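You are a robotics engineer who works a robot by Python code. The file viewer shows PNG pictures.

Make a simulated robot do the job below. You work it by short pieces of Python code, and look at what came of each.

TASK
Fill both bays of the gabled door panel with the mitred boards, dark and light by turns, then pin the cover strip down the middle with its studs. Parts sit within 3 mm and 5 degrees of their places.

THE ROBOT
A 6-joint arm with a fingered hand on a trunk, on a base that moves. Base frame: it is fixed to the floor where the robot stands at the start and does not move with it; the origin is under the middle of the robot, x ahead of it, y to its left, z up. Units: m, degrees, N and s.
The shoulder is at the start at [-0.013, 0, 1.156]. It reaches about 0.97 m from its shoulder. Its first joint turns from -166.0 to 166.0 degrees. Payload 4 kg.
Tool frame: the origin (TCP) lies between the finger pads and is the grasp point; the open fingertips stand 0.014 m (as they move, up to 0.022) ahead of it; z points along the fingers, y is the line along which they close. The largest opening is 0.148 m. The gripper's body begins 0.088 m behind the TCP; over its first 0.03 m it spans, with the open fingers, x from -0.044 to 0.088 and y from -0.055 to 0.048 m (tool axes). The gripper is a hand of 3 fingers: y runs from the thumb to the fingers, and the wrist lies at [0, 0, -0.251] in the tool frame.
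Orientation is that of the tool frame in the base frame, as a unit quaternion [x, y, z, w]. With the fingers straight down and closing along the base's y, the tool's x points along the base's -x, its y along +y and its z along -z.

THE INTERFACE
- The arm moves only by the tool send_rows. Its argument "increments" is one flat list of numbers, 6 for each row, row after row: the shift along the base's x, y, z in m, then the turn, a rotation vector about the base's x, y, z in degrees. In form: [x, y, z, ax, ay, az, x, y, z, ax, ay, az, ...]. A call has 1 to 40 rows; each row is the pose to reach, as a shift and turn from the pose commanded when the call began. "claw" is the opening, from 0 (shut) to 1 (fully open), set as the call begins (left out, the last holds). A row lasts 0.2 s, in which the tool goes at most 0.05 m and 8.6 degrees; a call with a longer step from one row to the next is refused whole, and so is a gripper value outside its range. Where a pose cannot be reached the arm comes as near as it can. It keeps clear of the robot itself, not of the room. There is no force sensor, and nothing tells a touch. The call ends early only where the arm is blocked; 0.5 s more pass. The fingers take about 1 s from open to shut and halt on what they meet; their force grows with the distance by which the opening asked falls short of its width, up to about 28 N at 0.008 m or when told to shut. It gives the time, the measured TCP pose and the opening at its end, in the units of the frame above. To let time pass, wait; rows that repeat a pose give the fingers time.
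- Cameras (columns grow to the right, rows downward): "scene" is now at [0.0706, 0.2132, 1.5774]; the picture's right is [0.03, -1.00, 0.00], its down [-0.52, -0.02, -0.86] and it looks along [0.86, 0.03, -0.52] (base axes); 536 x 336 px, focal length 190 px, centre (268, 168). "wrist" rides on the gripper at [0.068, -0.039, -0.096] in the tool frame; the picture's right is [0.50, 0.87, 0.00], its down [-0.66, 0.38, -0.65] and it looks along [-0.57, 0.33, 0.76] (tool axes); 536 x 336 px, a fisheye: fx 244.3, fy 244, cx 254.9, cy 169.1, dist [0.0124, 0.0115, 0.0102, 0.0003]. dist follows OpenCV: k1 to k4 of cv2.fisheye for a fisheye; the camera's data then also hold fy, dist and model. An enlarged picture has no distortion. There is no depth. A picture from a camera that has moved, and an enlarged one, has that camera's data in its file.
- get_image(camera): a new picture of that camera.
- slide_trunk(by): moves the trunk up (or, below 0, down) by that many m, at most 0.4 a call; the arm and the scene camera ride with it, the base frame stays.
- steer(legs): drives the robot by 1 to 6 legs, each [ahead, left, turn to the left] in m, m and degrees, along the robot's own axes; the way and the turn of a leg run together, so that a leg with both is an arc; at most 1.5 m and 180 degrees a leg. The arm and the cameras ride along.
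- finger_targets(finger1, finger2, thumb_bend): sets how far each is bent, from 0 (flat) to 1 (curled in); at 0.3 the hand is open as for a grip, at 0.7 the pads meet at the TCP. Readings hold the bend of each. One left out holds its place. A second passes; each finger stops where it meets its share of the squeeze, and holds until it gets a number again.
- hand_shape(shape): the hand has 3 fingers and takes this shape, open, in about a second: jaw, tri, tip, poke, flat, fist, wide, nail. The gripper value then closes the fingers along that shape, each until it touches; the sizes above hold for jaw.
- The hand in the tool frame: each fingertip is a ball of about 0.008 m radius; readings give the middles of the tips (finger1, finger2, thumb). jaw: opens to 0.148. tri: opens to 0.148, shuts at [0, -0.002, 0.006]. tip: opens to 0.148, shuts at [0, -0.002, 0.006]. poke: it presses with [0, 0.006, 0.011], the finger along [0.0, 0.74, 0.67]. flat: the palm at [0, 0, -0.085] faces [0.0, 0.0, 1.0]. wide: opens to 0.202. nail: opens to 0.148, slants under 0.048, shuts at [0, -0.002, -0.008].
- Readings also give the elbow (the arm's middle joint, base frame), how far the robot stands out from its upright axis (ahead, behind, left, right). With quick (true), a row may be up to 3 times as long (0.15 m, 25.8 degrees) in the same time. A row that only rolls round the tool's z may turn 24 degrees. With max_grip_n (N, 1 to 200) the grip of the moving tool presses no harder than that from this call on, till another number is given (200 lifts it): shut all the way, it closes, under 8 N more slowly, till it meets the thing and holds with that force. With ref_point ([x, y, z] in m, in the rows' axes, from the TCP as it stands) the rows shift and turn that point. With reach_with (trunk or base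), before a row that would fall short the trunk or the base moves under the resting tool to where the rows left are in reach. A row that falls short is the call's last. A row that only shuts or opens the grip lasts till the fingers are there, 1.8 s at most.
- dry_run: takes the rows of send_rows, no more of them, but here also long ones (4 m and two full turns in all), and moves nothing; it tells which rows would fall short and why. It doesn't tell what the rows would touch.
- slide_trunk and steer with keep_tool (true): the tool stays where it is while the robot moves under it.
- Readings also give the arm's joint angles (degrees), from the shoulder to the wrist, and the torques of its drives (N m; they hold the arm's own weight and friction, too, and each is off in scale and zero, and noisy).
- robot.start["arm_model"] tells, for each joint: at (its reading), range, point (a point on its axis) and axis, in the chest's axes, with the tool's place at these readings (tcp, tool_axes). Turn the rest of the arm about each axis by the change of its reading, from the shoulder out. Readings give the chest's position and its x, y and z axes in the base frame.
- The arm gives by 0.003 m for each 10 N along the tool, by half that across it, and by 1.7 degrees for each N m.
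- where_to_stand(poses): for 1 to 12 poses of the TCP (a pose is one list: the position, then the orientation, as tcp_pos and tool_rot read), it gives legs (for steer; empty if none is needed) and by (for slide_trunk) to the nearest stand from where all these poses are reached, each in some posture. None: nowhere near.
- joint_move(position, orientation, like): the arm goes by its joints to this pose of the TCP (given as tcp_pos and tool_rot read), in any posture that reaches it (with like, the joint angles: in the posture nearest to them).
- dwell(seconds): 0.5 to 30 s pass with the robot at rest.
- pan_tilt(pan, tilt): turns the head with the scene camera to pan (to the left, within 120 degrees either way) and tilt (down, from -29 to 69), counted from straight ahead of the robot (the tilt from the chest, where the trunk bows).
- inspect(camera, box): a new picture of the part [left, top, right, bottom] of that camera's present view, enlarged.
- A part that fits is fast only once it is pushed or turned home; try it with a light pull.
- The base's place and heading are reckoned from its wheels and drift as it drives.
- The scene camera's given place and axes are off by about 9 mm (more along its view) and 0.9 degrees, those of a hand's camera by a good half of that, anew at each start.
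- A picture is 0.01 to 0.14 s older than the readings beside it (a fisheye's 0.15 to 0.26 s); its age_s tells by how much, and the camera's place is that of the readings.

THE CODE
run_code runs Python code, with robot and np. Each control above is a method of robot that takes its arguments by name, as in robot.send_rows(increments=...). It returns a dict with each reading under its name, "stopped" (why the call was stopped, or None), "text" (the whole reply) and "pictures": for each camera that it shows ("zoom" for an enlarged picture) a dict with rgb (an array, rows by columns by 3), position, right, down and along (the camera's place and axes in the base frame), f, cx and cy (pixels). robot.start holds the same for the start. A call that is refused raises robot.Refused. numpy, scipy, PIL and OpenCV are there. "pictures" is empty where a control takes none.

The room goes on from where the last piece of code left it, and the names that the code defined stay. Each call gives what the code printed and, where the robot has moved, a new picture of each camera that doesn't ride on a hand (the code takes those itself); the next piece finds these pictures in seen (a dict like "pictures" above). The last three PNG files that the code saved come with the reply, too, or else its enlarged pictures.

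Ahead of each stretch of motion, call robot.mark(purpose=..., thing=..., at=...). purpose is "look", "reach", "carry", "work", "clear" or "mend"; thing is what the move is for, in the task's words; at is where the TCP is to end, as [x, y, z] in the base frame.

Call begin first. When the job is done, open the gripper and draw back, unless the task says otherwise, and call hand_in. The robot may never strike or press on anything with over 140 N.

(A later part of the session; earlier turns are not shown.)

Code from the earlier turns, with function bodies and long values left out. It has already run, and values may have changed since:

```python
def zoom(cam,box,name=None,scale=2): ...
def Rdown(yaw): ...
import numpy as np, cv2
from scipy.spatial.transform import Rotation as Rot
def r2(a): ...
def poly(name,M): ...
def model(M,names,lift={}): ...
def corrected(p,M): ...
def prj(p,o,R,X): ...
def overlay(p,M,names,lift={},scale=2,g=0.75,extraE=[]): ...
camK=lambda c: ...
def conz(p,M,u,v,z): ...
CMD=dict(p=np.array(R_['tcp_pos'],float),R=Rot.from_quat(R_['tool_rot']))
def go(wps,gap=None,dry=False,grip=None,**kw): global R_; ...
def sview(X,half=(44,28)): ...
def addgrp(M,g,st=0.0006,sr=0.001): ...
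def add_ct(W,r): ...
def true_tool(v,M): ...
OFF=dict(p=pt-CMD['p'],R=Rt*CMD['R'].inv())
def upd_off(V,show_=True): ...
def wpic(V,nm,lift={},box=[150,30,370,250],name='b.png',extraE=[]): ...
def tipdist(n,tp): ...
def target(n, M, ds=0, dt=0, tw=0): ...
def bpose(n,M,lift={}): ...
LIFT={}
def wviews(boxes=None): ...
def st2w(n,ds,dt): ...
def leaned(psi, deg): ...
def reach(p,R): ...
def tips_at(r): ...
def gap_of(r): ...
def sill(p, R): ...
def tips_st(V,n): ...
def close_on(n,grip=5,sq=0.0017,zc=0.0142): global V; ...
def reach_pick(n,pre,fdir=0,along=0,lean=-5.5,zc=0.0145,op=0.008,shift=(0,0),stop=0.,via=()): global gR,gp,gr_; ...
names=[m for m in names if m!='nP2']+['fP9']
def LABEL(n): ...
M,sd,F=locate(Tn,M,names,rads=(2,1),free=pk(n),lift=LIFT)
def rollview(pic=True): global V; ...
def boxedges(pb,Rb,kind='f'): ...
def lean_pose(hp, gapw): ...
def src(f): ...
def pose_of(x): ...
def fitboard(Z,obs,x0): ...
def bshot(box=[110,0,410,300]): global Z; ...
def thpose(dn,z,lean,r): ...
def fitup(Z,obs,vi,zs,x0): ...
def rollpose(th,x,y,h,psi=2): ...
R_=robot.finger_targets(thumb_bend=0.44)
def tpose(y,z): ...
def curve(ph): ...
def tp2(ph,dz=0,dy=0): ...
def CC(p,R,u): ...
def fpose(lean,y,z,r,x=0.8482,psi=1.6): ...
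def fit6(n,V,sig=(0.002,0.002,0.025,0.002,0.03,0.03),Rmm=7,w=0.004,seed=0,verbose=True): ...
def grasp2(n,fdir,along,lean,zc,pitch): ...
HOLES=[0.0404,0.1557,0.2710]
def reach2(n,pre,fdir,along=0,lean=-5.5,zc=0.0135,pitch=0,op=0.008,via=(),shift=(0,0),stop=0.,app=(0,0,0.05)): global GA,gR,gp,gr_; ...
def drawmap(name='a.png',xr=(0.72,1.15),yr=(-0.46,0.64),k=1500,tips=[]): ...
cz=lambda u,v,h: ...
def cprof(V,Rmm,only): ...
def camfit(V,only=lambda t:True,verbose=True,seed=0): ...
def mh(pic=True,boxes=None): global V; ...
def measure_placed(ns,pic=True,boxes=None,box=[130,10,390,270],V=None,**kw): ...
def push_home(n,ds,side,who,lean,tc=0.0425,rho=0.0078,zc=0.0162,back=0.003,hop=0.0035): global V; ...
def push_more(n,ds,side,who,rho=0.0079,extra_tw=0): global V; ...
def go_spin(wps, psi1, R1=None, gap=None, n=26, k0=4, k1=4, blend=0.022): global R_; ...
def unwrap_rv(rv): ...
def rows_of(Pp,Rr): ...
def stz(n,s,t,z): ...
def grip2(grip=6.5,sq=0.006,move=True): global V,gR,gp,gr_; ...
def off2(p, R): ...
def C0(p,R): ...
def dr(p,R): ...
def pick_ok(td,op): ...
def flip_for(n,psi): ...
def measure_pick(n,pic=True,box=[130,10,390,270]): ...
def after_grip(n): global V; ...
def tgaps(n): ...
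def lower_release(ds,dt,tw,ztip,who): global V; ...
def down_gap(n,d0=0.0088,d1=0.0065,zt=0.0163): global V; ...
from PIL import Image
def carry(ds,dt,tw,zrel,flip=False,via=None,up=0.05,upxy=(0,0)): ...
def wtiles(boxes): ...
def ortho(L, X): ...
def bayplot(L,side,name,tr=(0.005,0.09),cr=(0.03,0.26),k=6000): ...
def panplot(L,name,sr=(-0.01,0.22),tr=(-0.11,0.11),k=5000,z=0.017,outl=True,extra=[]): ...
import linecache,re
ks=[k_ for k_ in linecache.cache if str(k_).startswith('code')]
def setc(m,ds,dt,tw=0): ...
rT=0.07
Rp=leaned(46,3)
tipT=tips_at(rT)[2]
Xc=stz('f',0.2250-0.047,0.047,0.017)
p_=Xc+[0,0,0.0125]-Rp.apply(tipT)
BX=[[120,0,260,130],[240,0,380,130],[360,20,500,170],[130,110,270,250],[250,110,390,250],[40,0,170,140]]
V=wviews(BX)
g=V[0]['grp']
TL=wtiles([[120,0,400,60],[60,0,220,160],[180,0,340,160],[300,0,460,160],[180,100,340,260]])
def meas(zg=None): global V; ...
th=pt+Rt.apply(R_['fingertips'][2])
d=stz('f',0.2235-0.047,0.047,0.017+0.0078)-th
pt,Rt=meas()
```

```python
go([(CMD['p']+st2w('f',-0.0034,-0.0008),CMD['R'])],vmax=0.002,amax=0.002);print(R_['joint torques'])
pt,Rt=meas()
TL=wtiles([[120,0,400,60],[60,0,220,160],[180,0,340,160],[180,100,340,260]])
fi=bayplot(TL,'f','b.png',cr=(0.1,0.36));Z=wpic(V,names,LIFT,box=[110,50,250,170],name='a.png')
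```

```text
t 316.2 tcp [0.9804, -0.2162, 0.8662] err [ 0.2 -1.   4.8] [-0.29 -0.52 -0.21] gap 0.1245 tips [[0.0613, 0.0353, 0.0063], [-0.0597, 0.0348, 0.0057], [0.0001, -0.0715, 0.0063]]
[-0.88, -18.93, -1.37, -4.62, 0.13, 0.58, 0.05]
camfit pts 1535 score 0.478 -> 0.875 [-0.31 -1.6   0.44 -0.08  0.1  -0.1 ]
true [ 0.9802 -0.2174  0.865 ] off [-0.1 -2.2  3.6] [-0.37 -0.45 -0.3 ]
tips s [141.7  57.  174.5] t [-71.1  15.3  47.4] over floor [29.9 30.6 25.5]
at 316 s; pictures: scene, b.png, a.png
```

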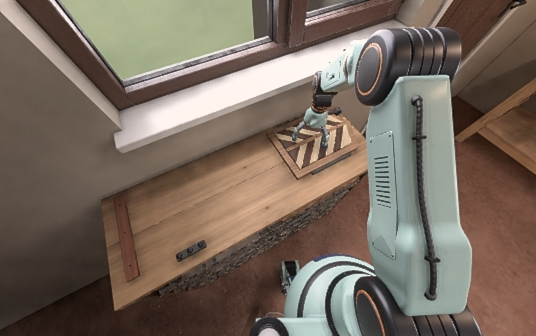

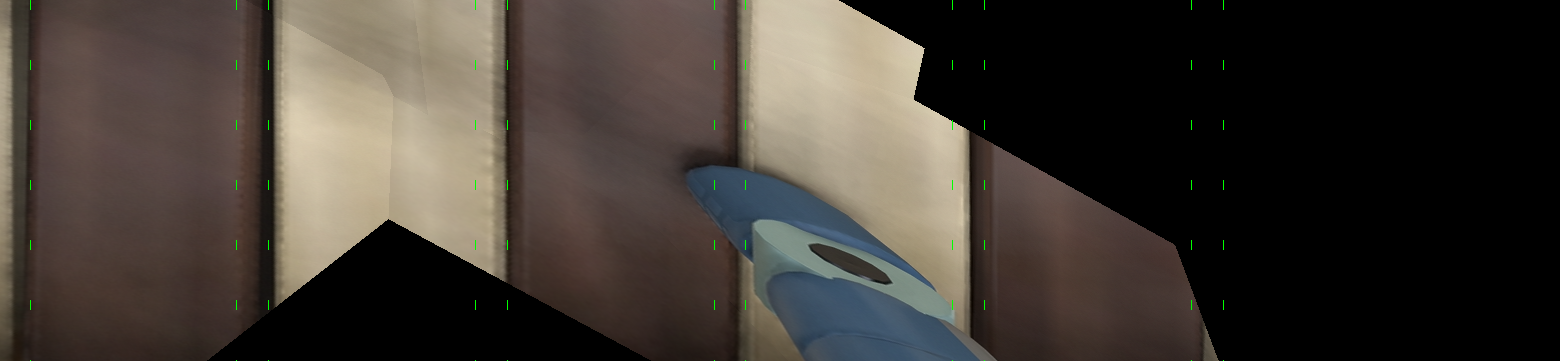

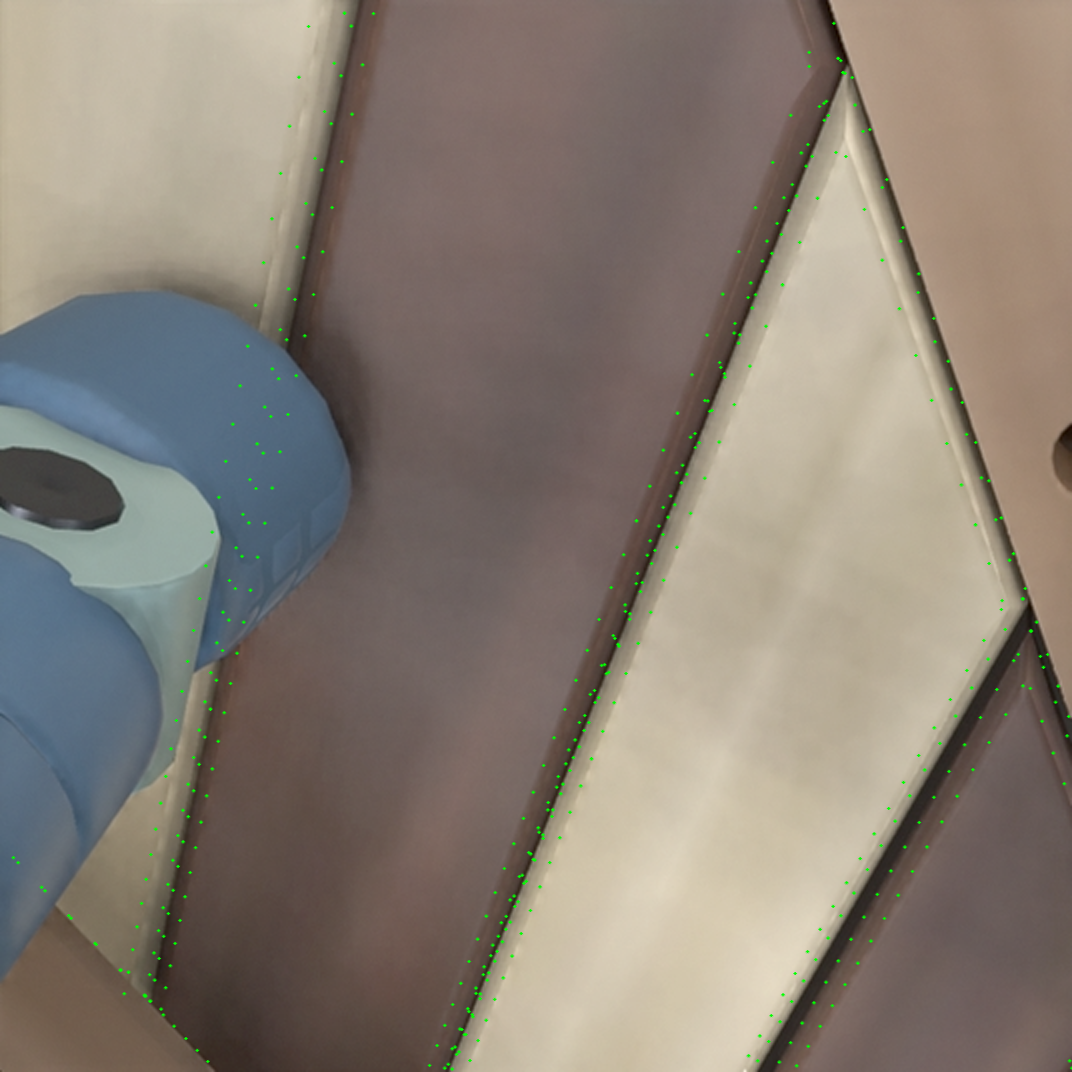

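```python
go([(CMD['p']+st2w('f',-0.0026,-0.0012),CMD['R'])],vmax=0.002,amax=0.002);print(R_['joint torques'])
pt,Rt=meas()
TL=wtiles([[120,0,400,60],[60,0,220,160],[180,0,340,160],[180,100,340,260]])
fi=bayplot(TL,'f','b.png',cr=(0.1,0.36));Z=wpic(V,names,LIFT,box=[110,50,250,170],name='a.png')
```

```text
t 317.0 tcp [0.9792, -0.2126, 0.8646] err [ 0.2 -0.   3.2] [-0.44 -0.46 -0.2 ] gap 0.1241 tips [[0.0613, 0.0353, 0.0063], [-0.0597, 0.0348, 0.0057], [0.0004, -0.07, 0.0057]]
[-0.73, -19.36, -1.48, -3.86, 0.01, 0.56, 0.12]
camfit pts 1454 score 0.697 -> 0.793 [-0.38 -3.25  1.28 -0.08  0.05 -0.02]
true [ 0.9794 -0.2154  0.8648] off [ 0.4 -2.8  3.4] [-0.43 -0.54 -0.25]
tips s [139.8  55.  171.7] t [-71.8  14.5  45.5] over floor [29.6 30.3 26. ]
at 317 s; pictures: scene, b.png, a.png
```

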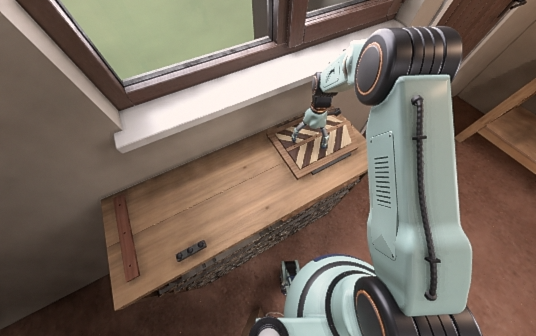

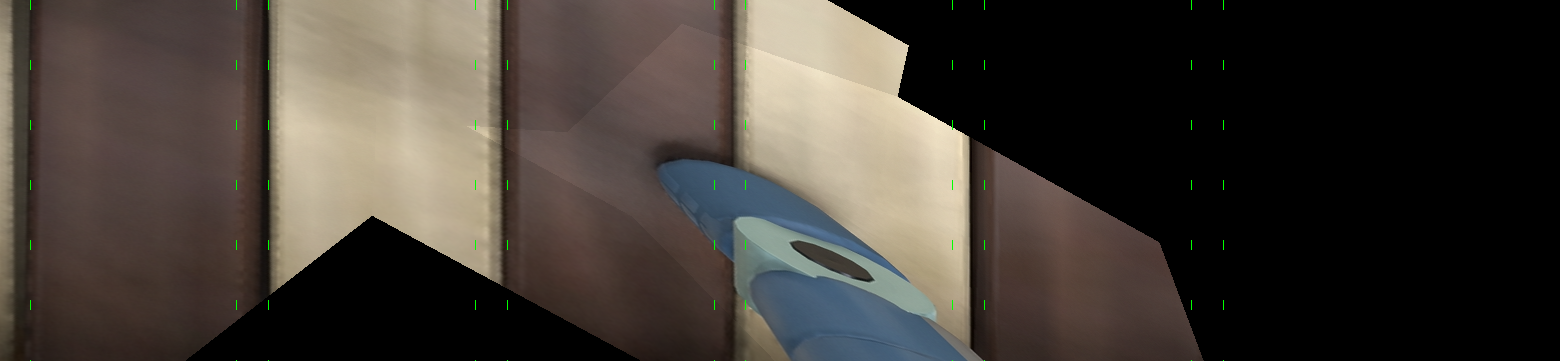

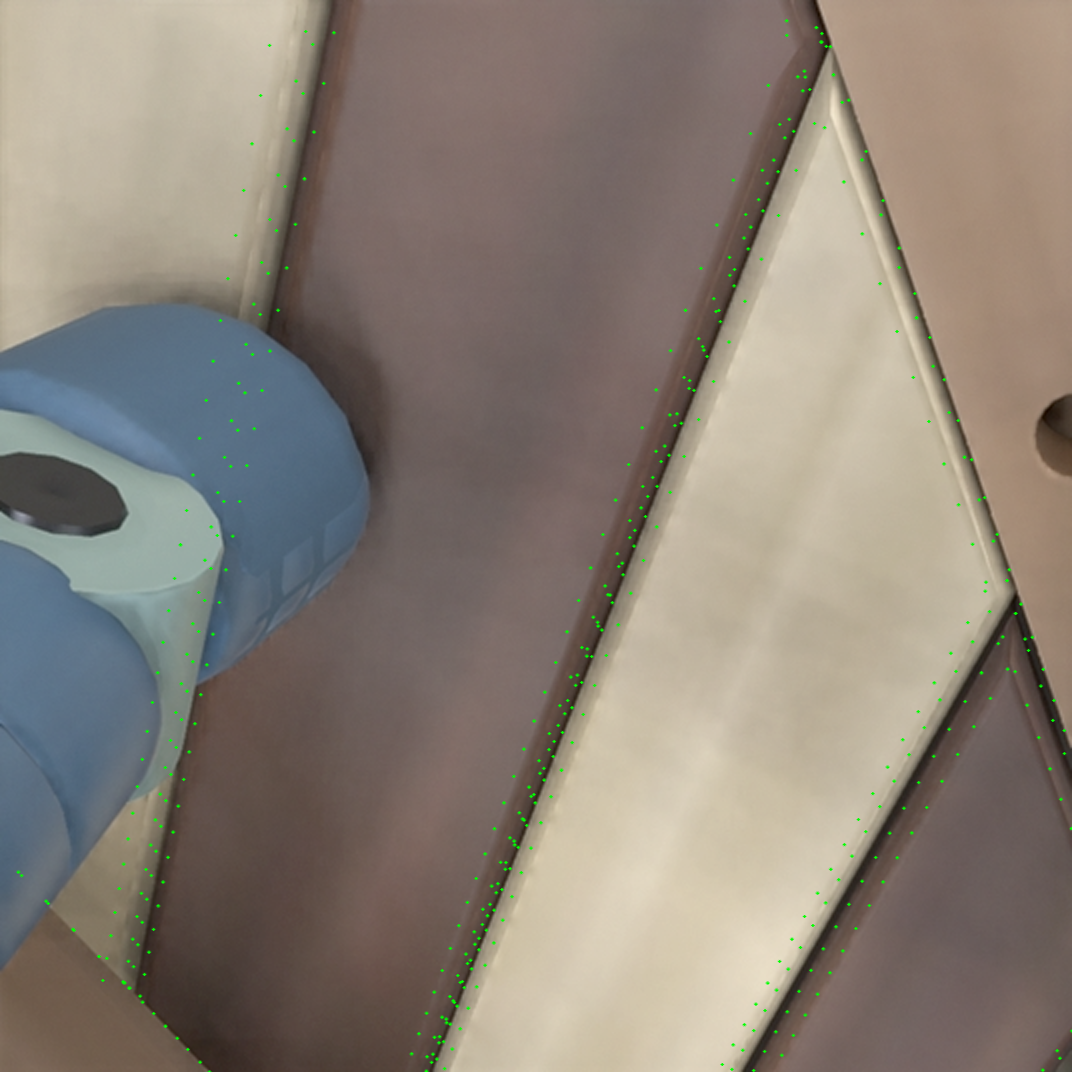

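```python
setc('fP4',0.0019,-0.0001,0);setc('fP3',0.0013,-0.0001,0);setc('fP2',0.0011,0.0002,0);setc('fP5',0.0009,0.0003);setc('fP1',0.0009,0.0005,0.1)
camfit(V)
TL=wtiles([[x,y,x+90,y+90] for x in(150,215,280) for y in(0,60,120)]+[[120,0,400,60]])
im=panplot(TL,'a.png',sr=(0.06,0.25),tr=(-0.03,0.035),k=8000,extra=[(h,0) for h in HOLES])
for m in ['fP1','fP4','fP3','fP2','nP3','nP4','nP1','nP2']:
    N=dict(M);cc,a=target(m,N);N.update({m+'.x':cc[0],m+'.y':cc[1],m+'.a':a});U=(poly(m,N)-[M['px'],M['py']])@r2(M['pa']);U=U[np.argsort(abs(U[:,1]))[:2]];print(m,(U*1e3).round(1).tolist(),'px',((U[:,0]-0.06)*8000).round())
```

```text
camfit pts 1501 score 0.806 -> 0.871 [-0.62 -3.02  1.03 -0.06  0.06 -0.09]
fP1 [[102.6, 8.5], [141.1, 8.5]] px [341. 649.]
fP4 [[142.4, 8.5], [180.8, 8.5]] px [659. 967.]
fP3 [[182.2, 8.5], [220.6, 8.5]] px [ 977. 1285.]
fP2 [[221.9, 8.5], [260.4, 8.5]] px [1295. 1603.]
nP3 [[141.1, -8.5], [102.6, -8.5]] px [649. 341.]
nP4 [[180.8, -8.5], [142.4, -8.5]] px [967. 659.]
nP1 [[220.6, -8.5], [182.2, -8.5]] px [1285.  977.]
nP2 [[260.4, -8.5], [221.9, -8.5]] px [1603. 1295.]
at 317 s; pictures: a.png
```

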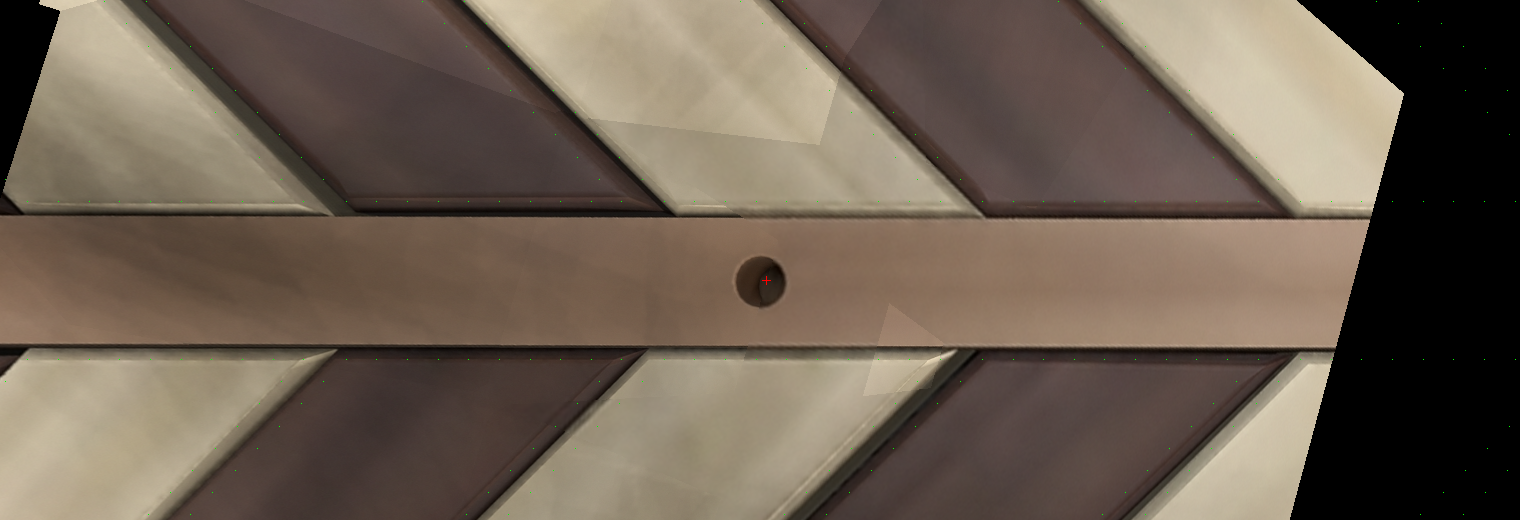

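```python
pt,Rt=true_tool(V[0],M);th=pt+Rt.apply(R_['fingertips'][2]);d=stz('f',0.1843-0.047,0.047,0.017)-th;d[2]=0;print(d)
p0=CMD['p'].copy();R0=CMD['R'];u=np.array([0,0,1.])
go([(p0+u*0.0045,R0),(p0+d+u*0.0045,R0),(p0+d,R0)],vmax=0.012,amax=0.006,blend=0.002)
go([(p0+d+st2w('f',-0.0062,0.0004),R0)],vmax=0.002,amax=0.002);print(R_['joint torques'])
setc('fP4',0.0010,0.0002,0)
pt,Rt=meas()
TL=wtiles([[x,y,x+90,y+90] for x in(150,215,280) for y in(0,60,120)]+[[120,0,400,60],[60,0,220,160]])
im=panplot(TL,'a.png',sr=(0.06,0.25),tr=(-0.03,0.035),k=8000,extra=[(h,0) for h in HOLES]);fi=bayplot(TL,'f','b.png',cr=(0.03,0.29))
```

```text
[0.00112481 0.03421615 0.        ]
t 318.6 tcp [0.9791, -0.1773, 0.8637] err [-1.   1.1  2.3] [-0.29 -0.52 -0.1 ] gap 0.1236 tips [[0.0613, 0.0353, 0.0063], [-0.0597, 0.0348, 0.0057], [0.0002, -0.0712, 0.0064]]
t 319.9 tcp [0.9825, -0.1717, 0.8643] err [2.1 0.5 2.9] [-0.44 -0.46 -0.2 ] gap 0.1242 tips [[0.0613, 0.0353, 0.0063], [-0.0597, 0.0348, 0.0057], [0.0004, -0.0711, 0.0046]]
[-0.84, -18.26, -1.27, -4.17, 0.14, 0.64, 0.03]
camfit pts 1330 score 0.698 -> 0.867 [ 0.33 -1.48 -0.17  0.01  0.04 -0.14]
true [ 0.9809 -0.1744  0.8643] off [ 0.5 -2.2  2.9] [-0.4  -0.56 -0.2 ]
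tips s [ 98.9  14.  131.4] t [-69.6  16.6  48.6] over floor [29.2 30.  26.7]
at 320 s; pictures: scene, a.png, b.png
```

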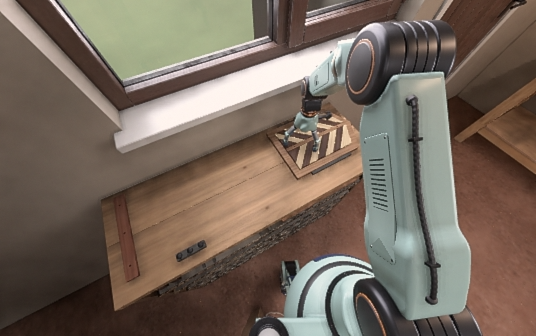

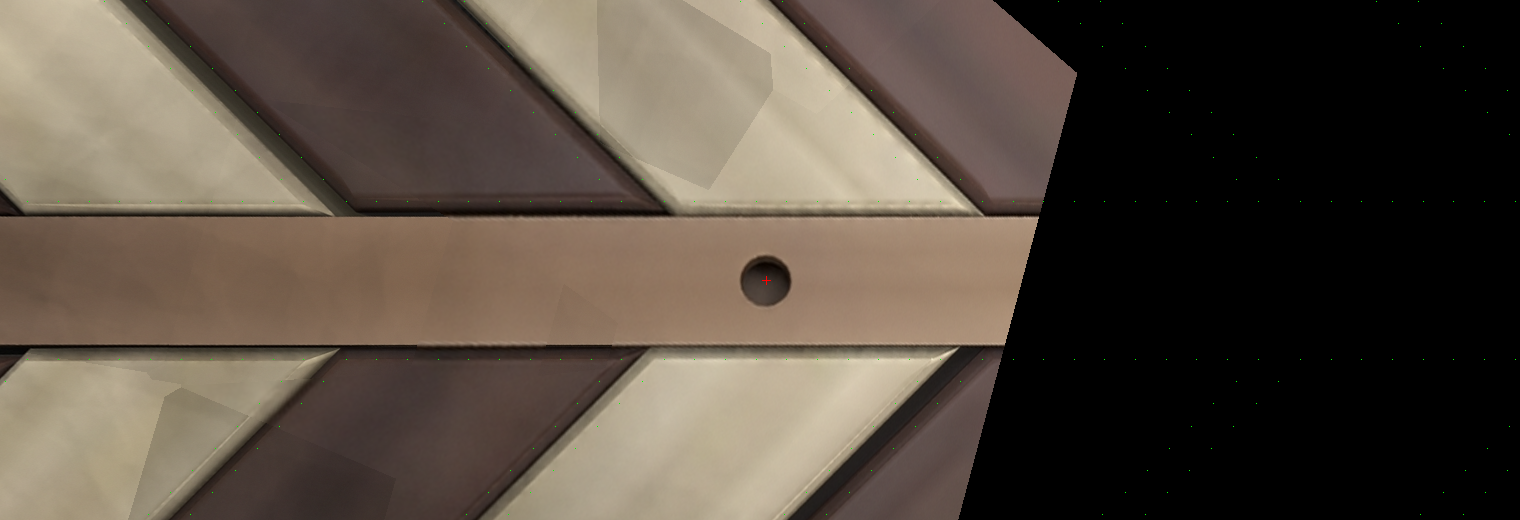

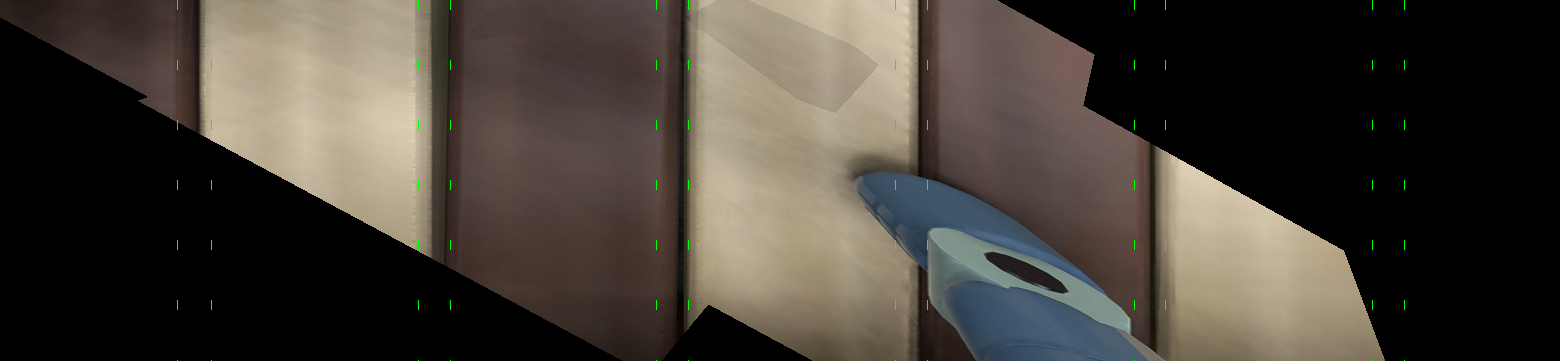

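```python
go([(CMD['p']+st2w('f',-0.003,-0.0002),R0)],vmax=0.002,amax=0.002)
setc('fP4',0.0012,0.0001,0)
pt,Rt=meas()
TL=wtiles([[x,y,x+90,y+90] for x in(150,215,280) for y in(0,60,120)]+[[120,0,400,60],[60,0,220,160]])
im=panplot(TL,'a.png',sr=(0.02,0.21),tr=(-0.03,0.035),k=8000,extra=[(h,0) for h in HOLES]);fi=bayplot(TL,'f','b.png',cr=(0.03,0.29))
```

```text
t 320.7 tcp [0.9809, -0.1684, 0.8649] err [0.7 0.8 3.5] [-0.33 -0.42 -0.1 ] gap 0.1242 tips [[0.0613, 0.0353, 0.0063], [-0.0597, 0.0348, 0.0057], [0.0001, -0.0703, 0.0059]]
camfit pts 1255 score 0.728 -> 0.887 [-1.99 -2.7   0.39  0.01  0.01 -0.08]
true [ 0.9808 -0.1721  0.8645] off [ 0.6 -3.   3.1] [-0.38 -0.67 -0.19]
tips s [ 96.6  11.7 128.4] t [-69.6  16.6  48.2] over floor [29.2 30.2 25.6]
at 321 s; pictures: scene, a.png, b.png
```

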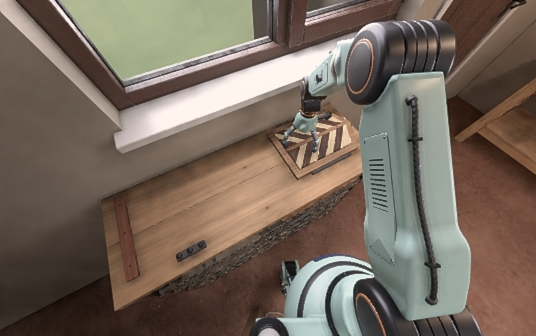

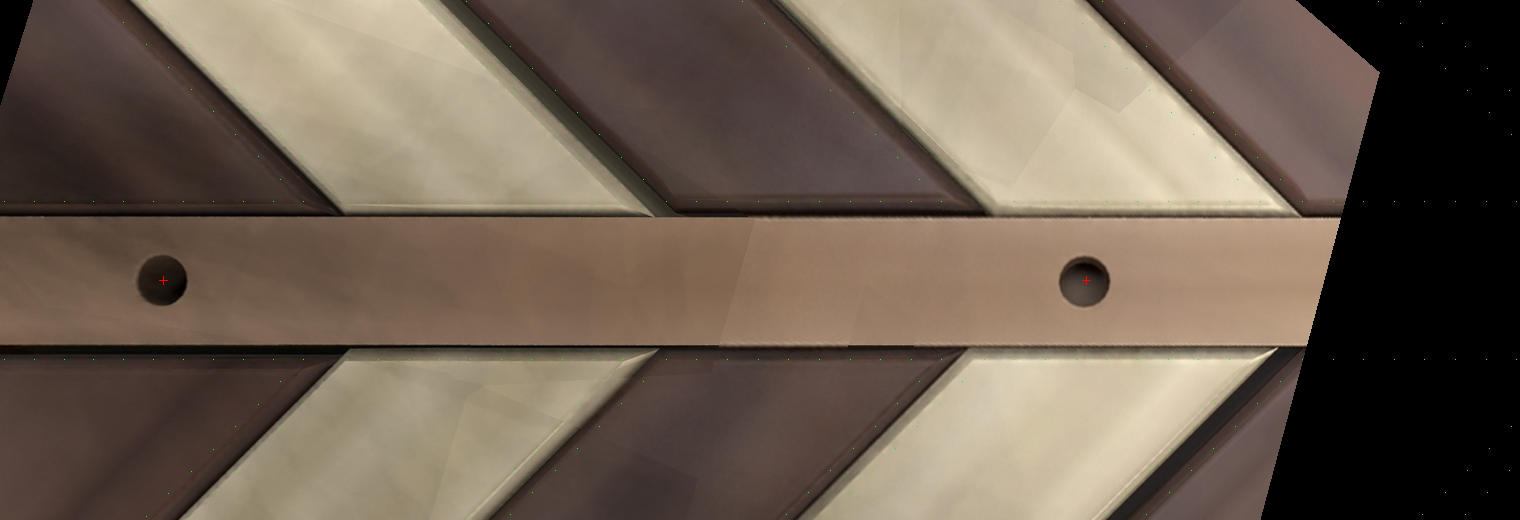

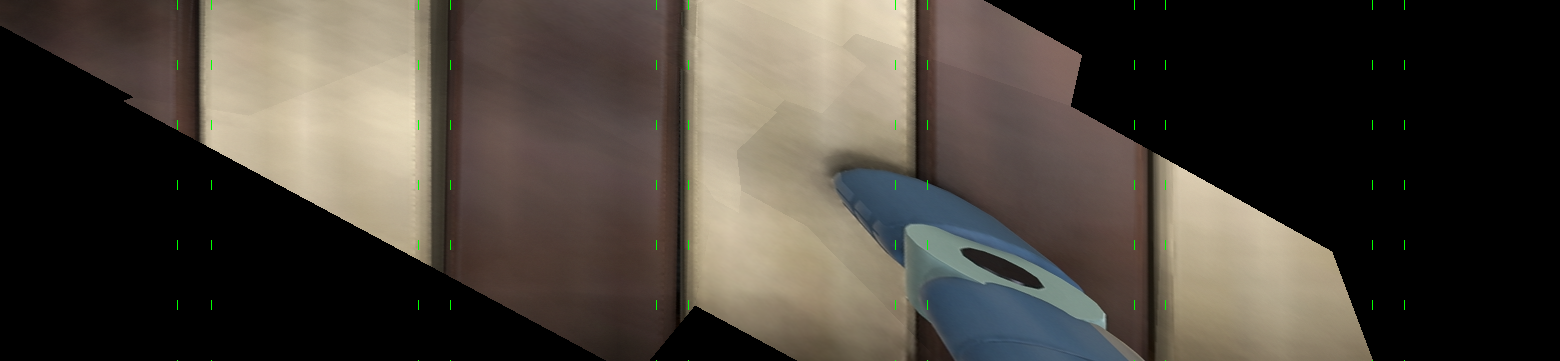

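```python
setc('fP4',0.0016,-0.0002,0);setc('fP3',0.0008,0.0,0);setc('fP2',0.0009,0.0002,0);setc('nP1',0.0002,-0.0004,0.7);setc('nP2',0.0012,-0.0001,0)
HOLES=[0.0402,0.15545,0.2707]
z=sview([0.9455,0.577,0.83],half=(75,48));Image.fromarray(overlay(z,M,names,LIFT)).save('a.png')
z=sview([0.86,0.577,0.83],half=(24,16));Image.fromarray(z['rgb']).resize((1072,672),Image.BICUBIC).save('b.png')
for x in(0.92,0.925,0.93,0.935,0.9455):
    print(x,reach([x,0.57,0.836],Rdown(1)))
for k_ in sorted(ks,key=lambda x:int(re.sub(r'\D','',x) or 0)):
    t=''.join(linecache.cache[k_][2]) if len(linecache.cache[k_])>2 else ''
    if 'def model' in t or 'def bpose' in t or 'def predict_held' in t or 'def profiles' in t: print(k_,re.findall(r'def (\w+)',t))
```

```text
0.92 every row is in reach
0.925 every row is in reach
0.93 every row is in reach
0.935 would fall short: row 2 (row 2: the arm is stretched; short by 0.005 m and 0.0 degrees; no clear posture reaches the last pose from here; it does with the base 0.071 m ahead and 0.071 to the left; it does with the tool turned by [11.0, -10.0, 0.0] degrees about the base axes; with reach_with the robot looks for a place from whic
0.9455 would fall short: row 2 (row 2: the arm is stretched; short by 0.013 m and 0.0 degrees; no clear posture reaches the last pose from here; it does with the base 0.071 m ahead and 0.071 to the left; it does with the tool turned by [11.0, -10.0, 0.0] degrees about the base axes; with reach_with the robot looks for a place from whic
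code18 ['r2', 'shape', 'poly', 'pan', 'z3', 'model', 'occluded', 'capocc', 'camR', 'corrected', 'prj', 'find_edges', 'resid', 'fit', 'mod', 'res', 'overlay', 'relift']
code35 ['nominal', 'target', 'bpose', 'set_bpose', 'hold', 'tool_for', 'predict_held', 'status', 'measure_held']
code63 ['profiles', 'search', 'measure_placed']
at 321 s; pictures: scene, a.png, b.png
```

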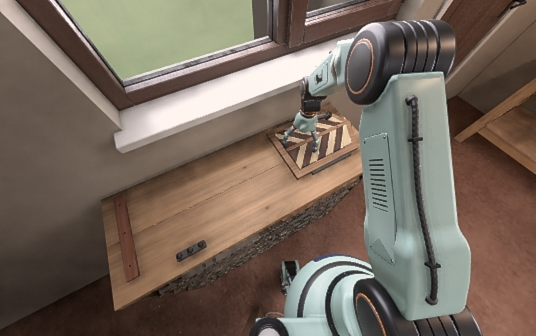

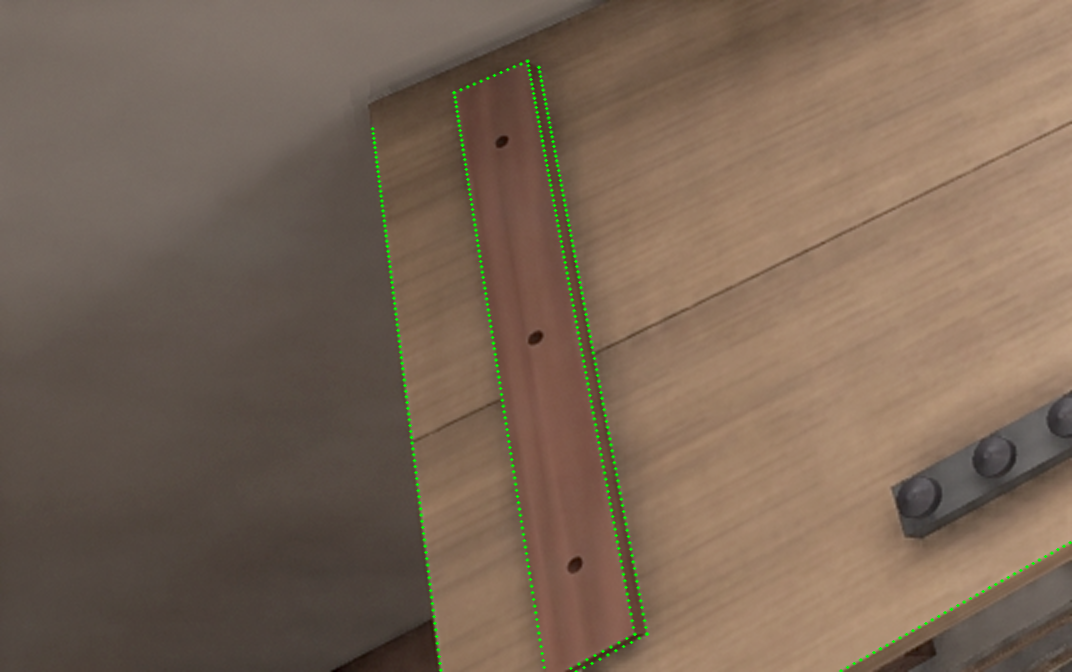

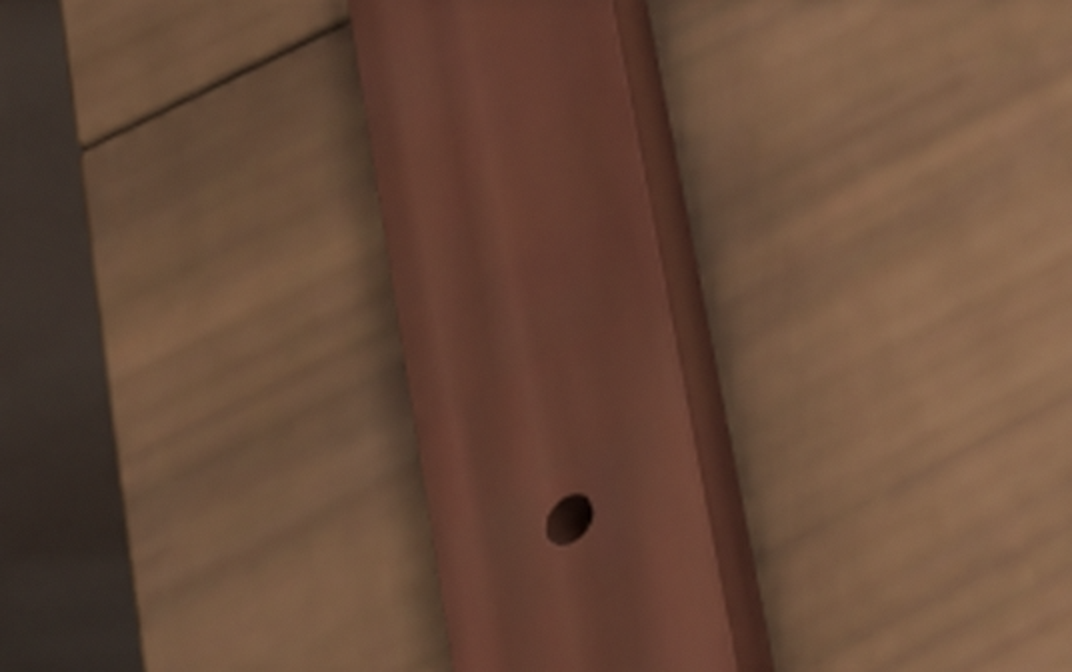

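```python
if 'model_b' not in globals(): model_b=model;poly_b=poly
def poly(name,M):
    if name=='strip': return np.array([[-1,-1],[1,-1],[1,1],[-1,1]])*[M['sl']/2,M['sw']/2]@r2(M['strip.a']).T+[M['strip.x'],M['strip.y']]
    return poly_b(name,M)
def model(M,names,lift={}):
    E,S=model_b(M,names,dict(lift,strip='no'));p,R=bpose('strip',M)
    Q=np.array([[-1,-1,0],[1,-1,0],[1,1,0],[-1,1,0]])*[M['sl']/2,M['sw']/2,0];B=p+R.apply(Q);T=p+R.apply(Q+[0,0,M['st']])
    for i in range(4):
        j=(i+1)%4;E.append((T[i],T[j],'strip:t%d'%i));E.append((B[i],B[j],'strip:b%d'%i))
    S.append((poly('strip',M),p[2]+0.0003,p[2]+M['st']-0.0003));return E,S
for k_ in('.z','.gx','.gy'):M['strip'+k_]=0.
z=sview([0.9455,0.577,0.83],half=(75,48))
Hs=np.array([conz(z,M,u/2,v/2,M['z0']+M['st']) for u,v in[(502,141),(535,338),(575,565)]]);print(Hs.round(4));loc=(Hs[:,:2]-[M['strip.x'],M['strip.y']])@r2(M['strip.a']);print((loc*1e3).round(1))
def circ(c,r,R=Rot.identity(),k=16):
    a=np.linspace(0,2*np.pi,k+1);P_=np.array(c)+R.apply(np.c_[np.cos(a),np.sin(a),0*a]*r);return [(P_[i],P_[i+1],'x') for i in range(k)]
print(robot.where_to_stand.__doc__ if 0 else '')
Rg=leaned(-179.1,0)
for x in(0.925,0.93,0.933):print(x,reach([x,0.5685,0.836],Rg))
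print(off2(np.array([0.928,0.568,0.836]),Rg))
```

```text
[[1.0612 0.5792 0.8298]
 [0.9457 0.5777 0.8298]
 [0.8306 0.5755 0.8298]]
[[ 1.157e+02  1.000e-01]
 [ 3.000e-01  5.000e-01]
 [-1.149e+02  0.000e+00]]

0.925 would fall short: row 1, 2 (row 1: joint 6 at its end (1 is at the shoulder); short by 0.24 m and 114.0 degrees; another posture of the arm reaches the last pose; with reach_with the robot looks for a place from which the rows are in reach)
0.93 would fall short: row 1, 2 (row 1: joint 6 at its end (1 is at the shoulder); short by 0.24 m and 114.0 degrees; another posture of the arm reaches the last pose; with reach_with the robot looks for a place from which the rows are in reach)
0.933 would fall short: row 1, 2 (row 1: joint 6 at its end (1 is at the shoulder); short by 0.24 m and 114.0 degrees; no clear posture reaches the last pose from here; it does with the base 0.071 m ahead and 0.071 to the left; it does with the tool turned by [11.0, -10.0, 0.0] degrees about the base axes; with reach_with the robot lo
[0.00418431 0.00013153 0.0016    ]
at 321 s; pictures: scene, 1859_zoom.png
```

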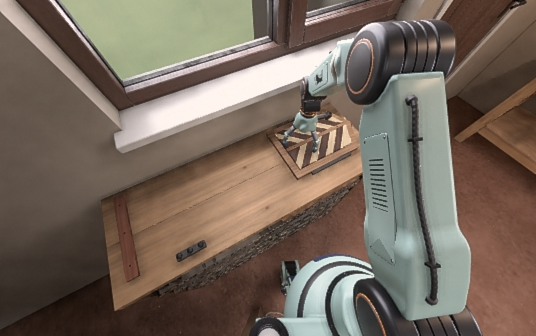

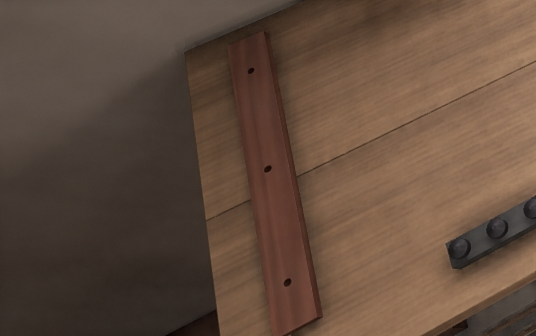

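```python
n='strip';rS=(M['sw']+0.0145)/1.5;aS=M['strip.a'];ex=np.r_[np.cos(aS),np.sin(aS),0];ey=np.r_[-np.sin(aS),np.cos(aS),0]
Rg=leaned(np.degrees(aS)-180,0)
gS=np.r_[M['strip.x'],M['strip.y'],M['z0']+0.0100+0.0058]-ex*0.017-ey*(rS/4);print(gS,rS,(gS+Rg.apply(tips_at(rS))).round(4))
w=[(CMD['p']+[0,0,0.03],CMD['R']),(np.array([0.955,0.03,0.91]),Rdown(-25)),(np.array([0.93,0.30,0.905]),Rdown(-110)),C0(gS+[-0.002,-0.006,0.05],Rg),C0(gS+[0,0,0.016],Rg)]
go(w,dry=True,vmax=0.042,amax=0.014,blend=0.022)
robot.mark(purpose="reach",thing="cover strip",at=list(map(float,gS)))
go(w,gap=gap_of(rS+0.009),vmax=0.042,amax=0.014,blend=0.022)
V=wviews();add_ct(V[0],R_);camfit(V,lambda t:t.startswith('strip'));pt,Rt=upd_off(V)
tp=pt+Rt.apply(R_['fingertips']);print('tip heights',((tp[:,2]-M['z0'])*1e3).round(1),'to side',tipdist(n,tp))
def sholes(M): 
    p,R=bpose('strip',M);return p+R.apply([[-0.11525,0,M['st']],[0,0,M['st']],[0.11525,0,M['st']]])
Z=wpic(V,names,LIFT,box=[110,0,400,290],extraE=sum([circ(c,0.0033) for c in sholes(M)],[]))
```

```text
[0.92862708 0.56824059 0.83612887] 0.035073775725569106 [[0.9593 0.5512 0.8303]
 [0.8985 0.5502 0.8303]
 [0.9281 0.6033 0.8303]]
35 rows ok
t 328.2 tcp [0.9235, 0.5693, 0.851] err [-0.9  1.2  0.5] [-0.12  0.23 -0.22] gap 0.0733 tips [[0.038, 0.022, 0.0045], [-0.0383, 0.0217, 0.0064], [0.0, -0.0449, 0.0056]]
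camfit pts 247 score 0.487 -> 0.691 [ 2.74  0.49  2.55 -0.09 -0.09 -0.1 ]
true [0.9282 0.5687 0.8523] off [3.8 0.6 1.7] [-0.2   0.11 -0.28]
tip heights [27.4 25.7 26.2] to side [11.4 10.7 17.6]
at 328 s; pictures: scene, b.png
```

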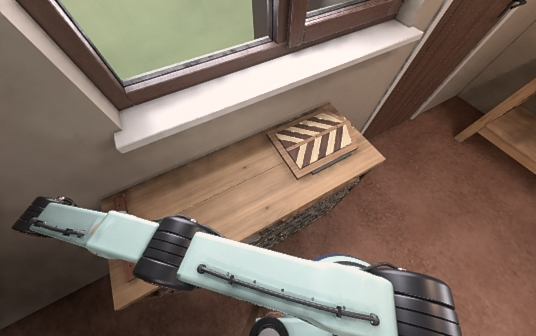

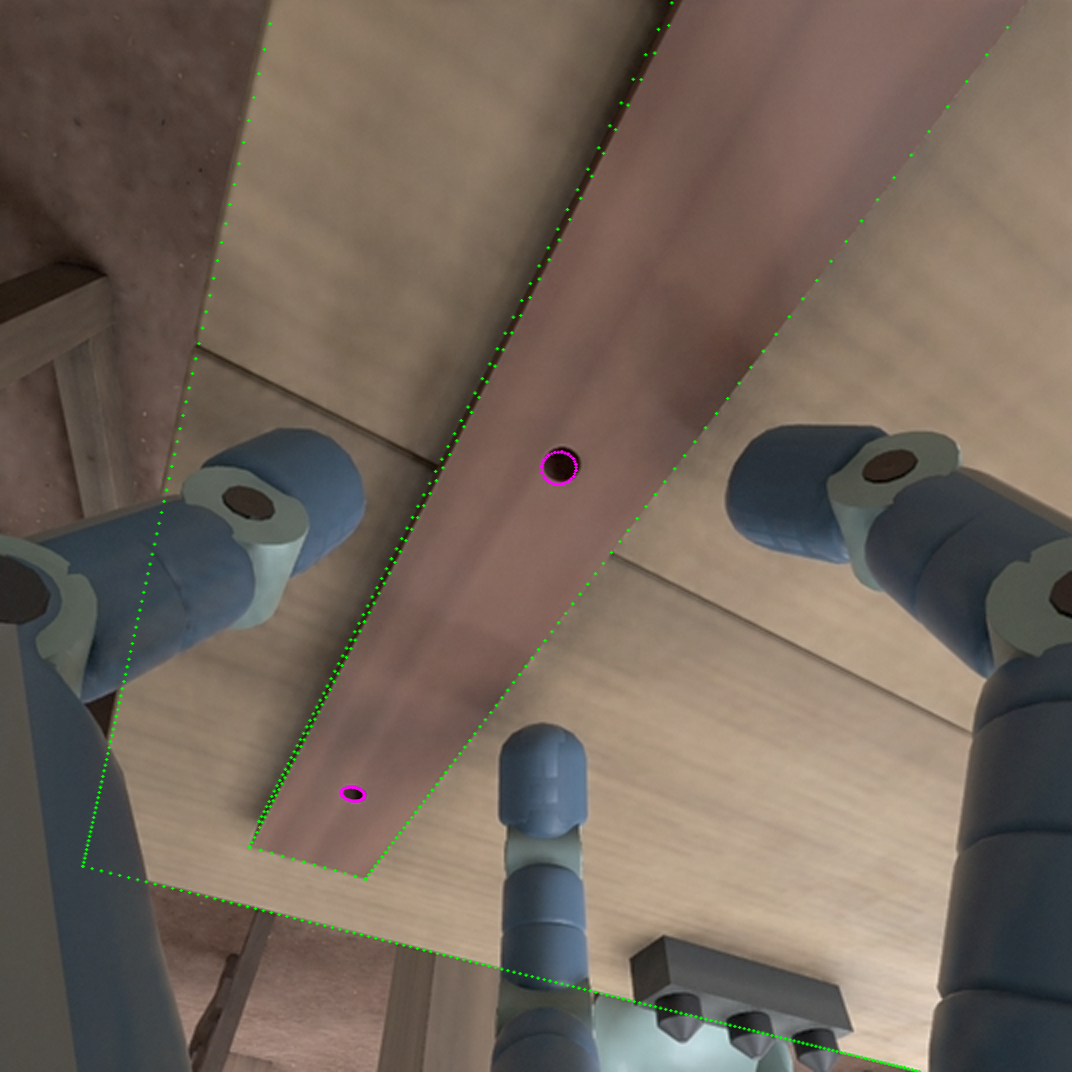

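```python
o,Rc=corrected(V[0],M)
P=robot.get_image(camera='wrist')['pictures']['wrist'];P['cam']='wrist';P['grp']=V[0]['grp']
uv=prj(P,*corrected(P,M),np.array([[0.782,0.386,0.845]]))[0];print(uv)
ZS4=zoom('wrist',[uv[0]-34,uv[1]-22,uv[0]+34,uv[1]+22]);ZS4.update(cam='wrist',grp=V[0]['grp']);Image.fromarray((255*(ZS4['rgb']/255.)**0.6).astype(np.uint8)).resize((ZS4['rgb'].shape[1]*2,ZS4['rgb'].shape[0]*2),Image.BICUBIC).save('a.png')
print(R_['joint torques'])
d=np.array([0,-0.0003,0.0098-(tp[:,2].mean()-M['z0'])]);print(d)
go([(CMD['p']+d,CMD['R'])],vmax=0.008,amax=0.004);print(R_['joint torques'])
def meas2(only):
    global V
    V=wviews();add_ct(V[0],R_);g=V[0]['grp'];addgrp(M,g,0.0015,0.0015)
    pt,Rt=true_tool(V[0],M);d=CMD['p']+OFF['p']-pt
    for i in range(3):M[g+'.t%d'%i]+=d[i]
    camfit(V,only);return upd_off(V)
pt,Rt=meas2(lambda t:t.startswith('strip'))
tp=pt+Rt.apply(R_['fingertips']);print('tip heights',((tp[:,2]-M['z0'])*1e3).round(1),'to side',tipdist(n,tp))
Z=wpic(V,names,LIFT,box=[110,0,400,290],extraE=sum([circ(c,0.0033) for c in sholes(M)],[]))
```

```text
[325.32813873 296.27729316]
[-2.78, -26.1, -0.85, -7.55, -0.12, 0.04, 0.11]
[ 0.         -0.0003     -0.01662582]
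t 329.5 tcp [0.9245, 0.5704, 0.8349] err [0.1 2.6 1. ] [-0.12  0.23 -0.22] gap 0.0733 tips [[0.038, 0.022, 0.0045], [-0.0383, 0.0217, 0.0064], [0.0, -0.0449, 0.0056]]
[-2.76, -25.75, -1.09, -7.22, -0.16, 0.07, 0.15]
camfit pts 229 score 0.574 -> 0.743 [ 2.83  1.51  2.66 -0.05 -0.13  0.02]
true [0.9282 0.5688 0.8377] off [3.8 1.  3.8] [-0.27  0.07 -0.22]
tip heights [12.9 11.1 11.5] to side [11.3 10.7 17.6]
at 330 s; pictures: scene, a.png, b.png
```

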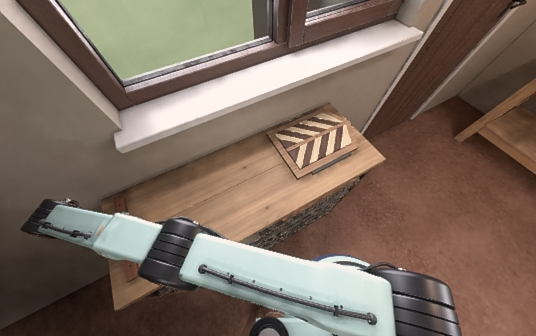

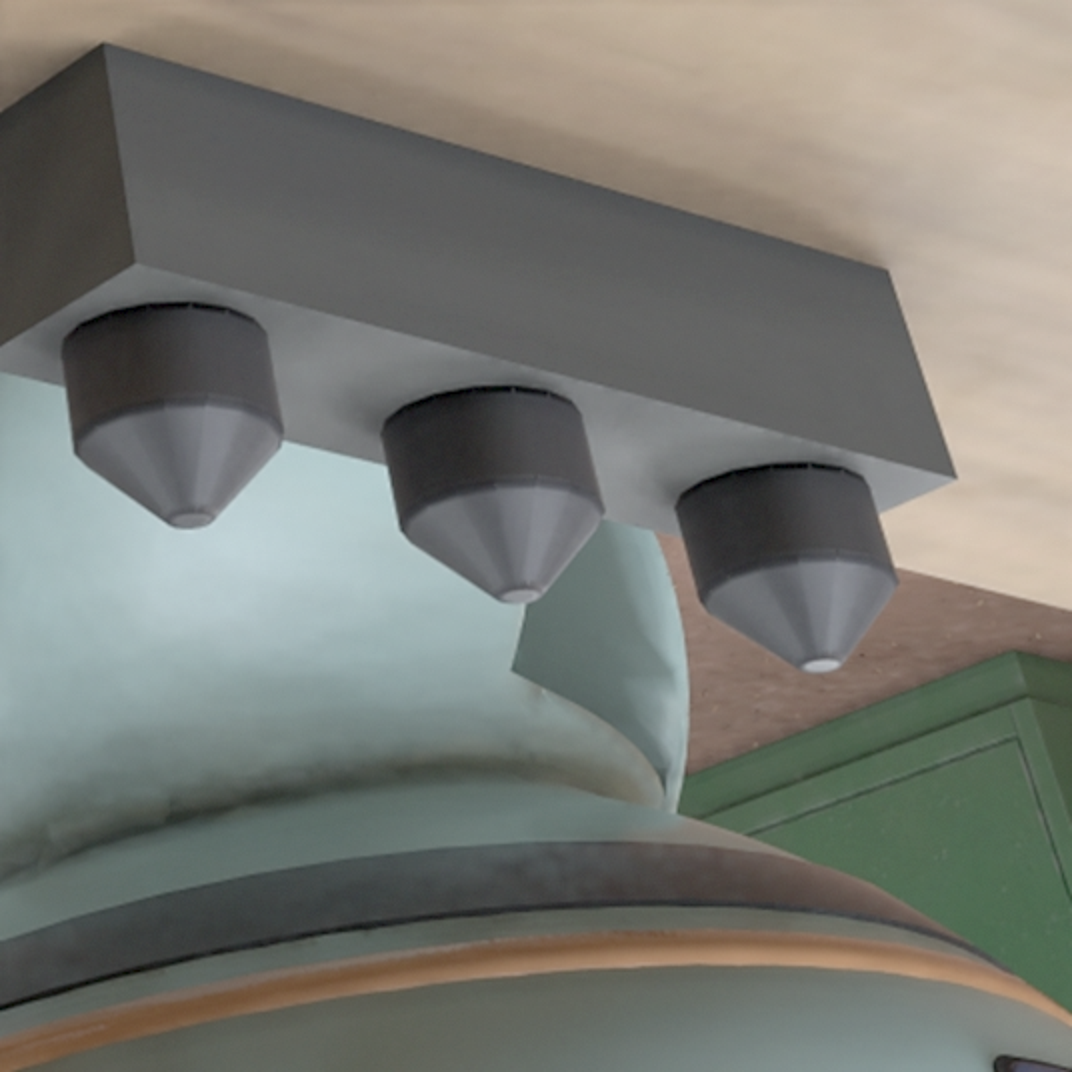

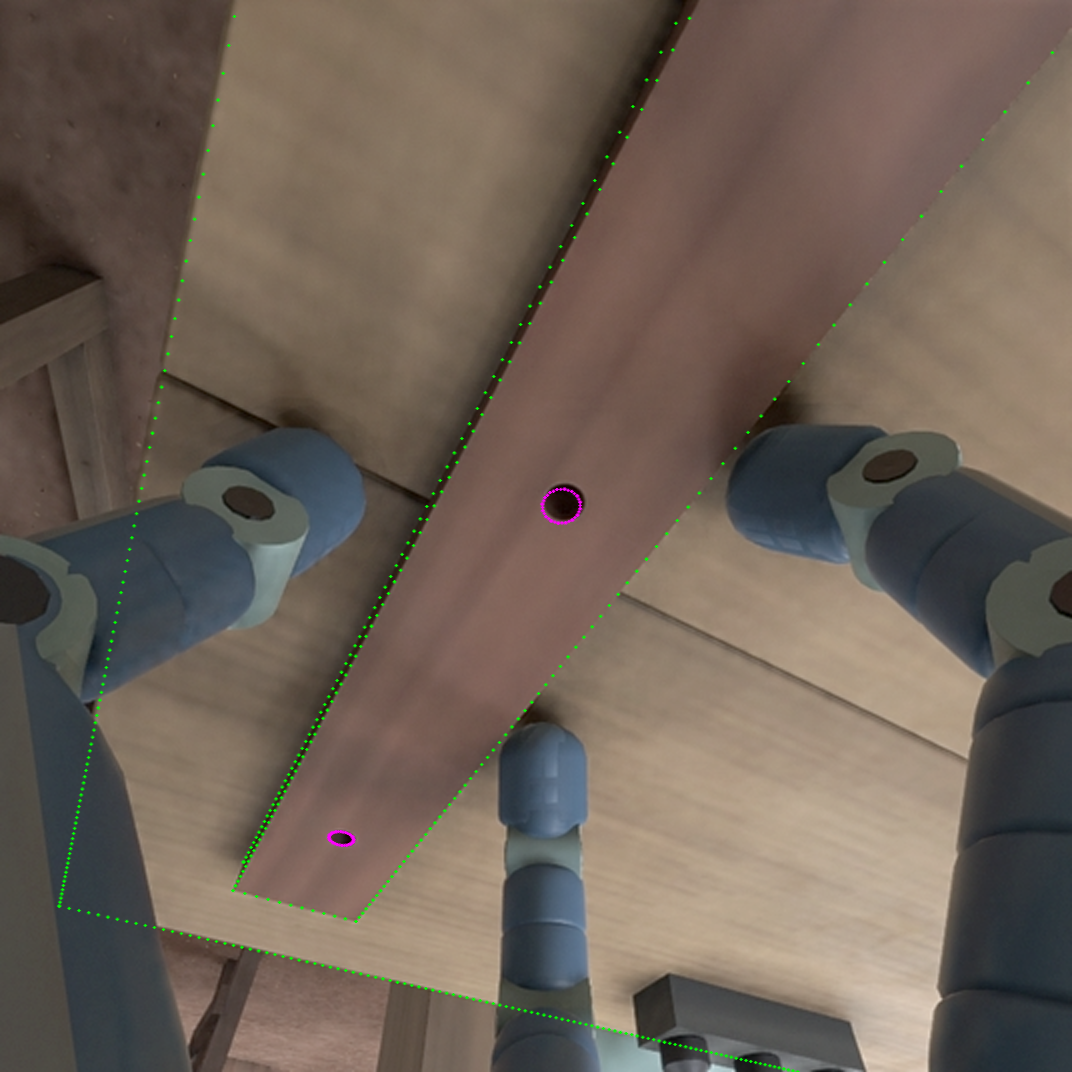

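```python
go([(CMD['p']+[0,0,-0.002],CMD['R'])],vmax=0.002,amax=0.003);print(R_['joint torques'])
pt,Rt=meas2(lambda t:t.startswith('strip'))
tp=pt+Rt.apply(R_['fingertips']);print('tip heights',((tp[:,2]-M['z0'])*1e3).round(1),'to side',tipdist(n,tp))
Z=wpic(V,names,LIFT,box=[170,50,350,230])
```

```text
t 330.4 tcp [0.9241, 0.5692, 0.8357] err [-0.3  1.4  3.8] [-0.23 -0.12 -0.22] gap 0.0733 tips [[0.0384, 0.0218, 0.0061], [-0.0391, 0.0223, 0.0052], [0.0, -0.0449, 0.0056]]
[-2.89, -23.32, -1.06, -5.97, -0.06, 0.03, 0.18]
camfit pts 220 score 0.317 -> 0.744 [ 2.72 -0.47  0.86 -0.07 -0.05  0.05]
true [0.9274 0.5684 0.8358] off [2.9 0.6 3.9] [-0.23 -0.16 -0.21]
tip heights [ 9.5 10.2  9.7] to side [11.5 11.7 17.2]
at 330 s; pictures: scene, b.png
```

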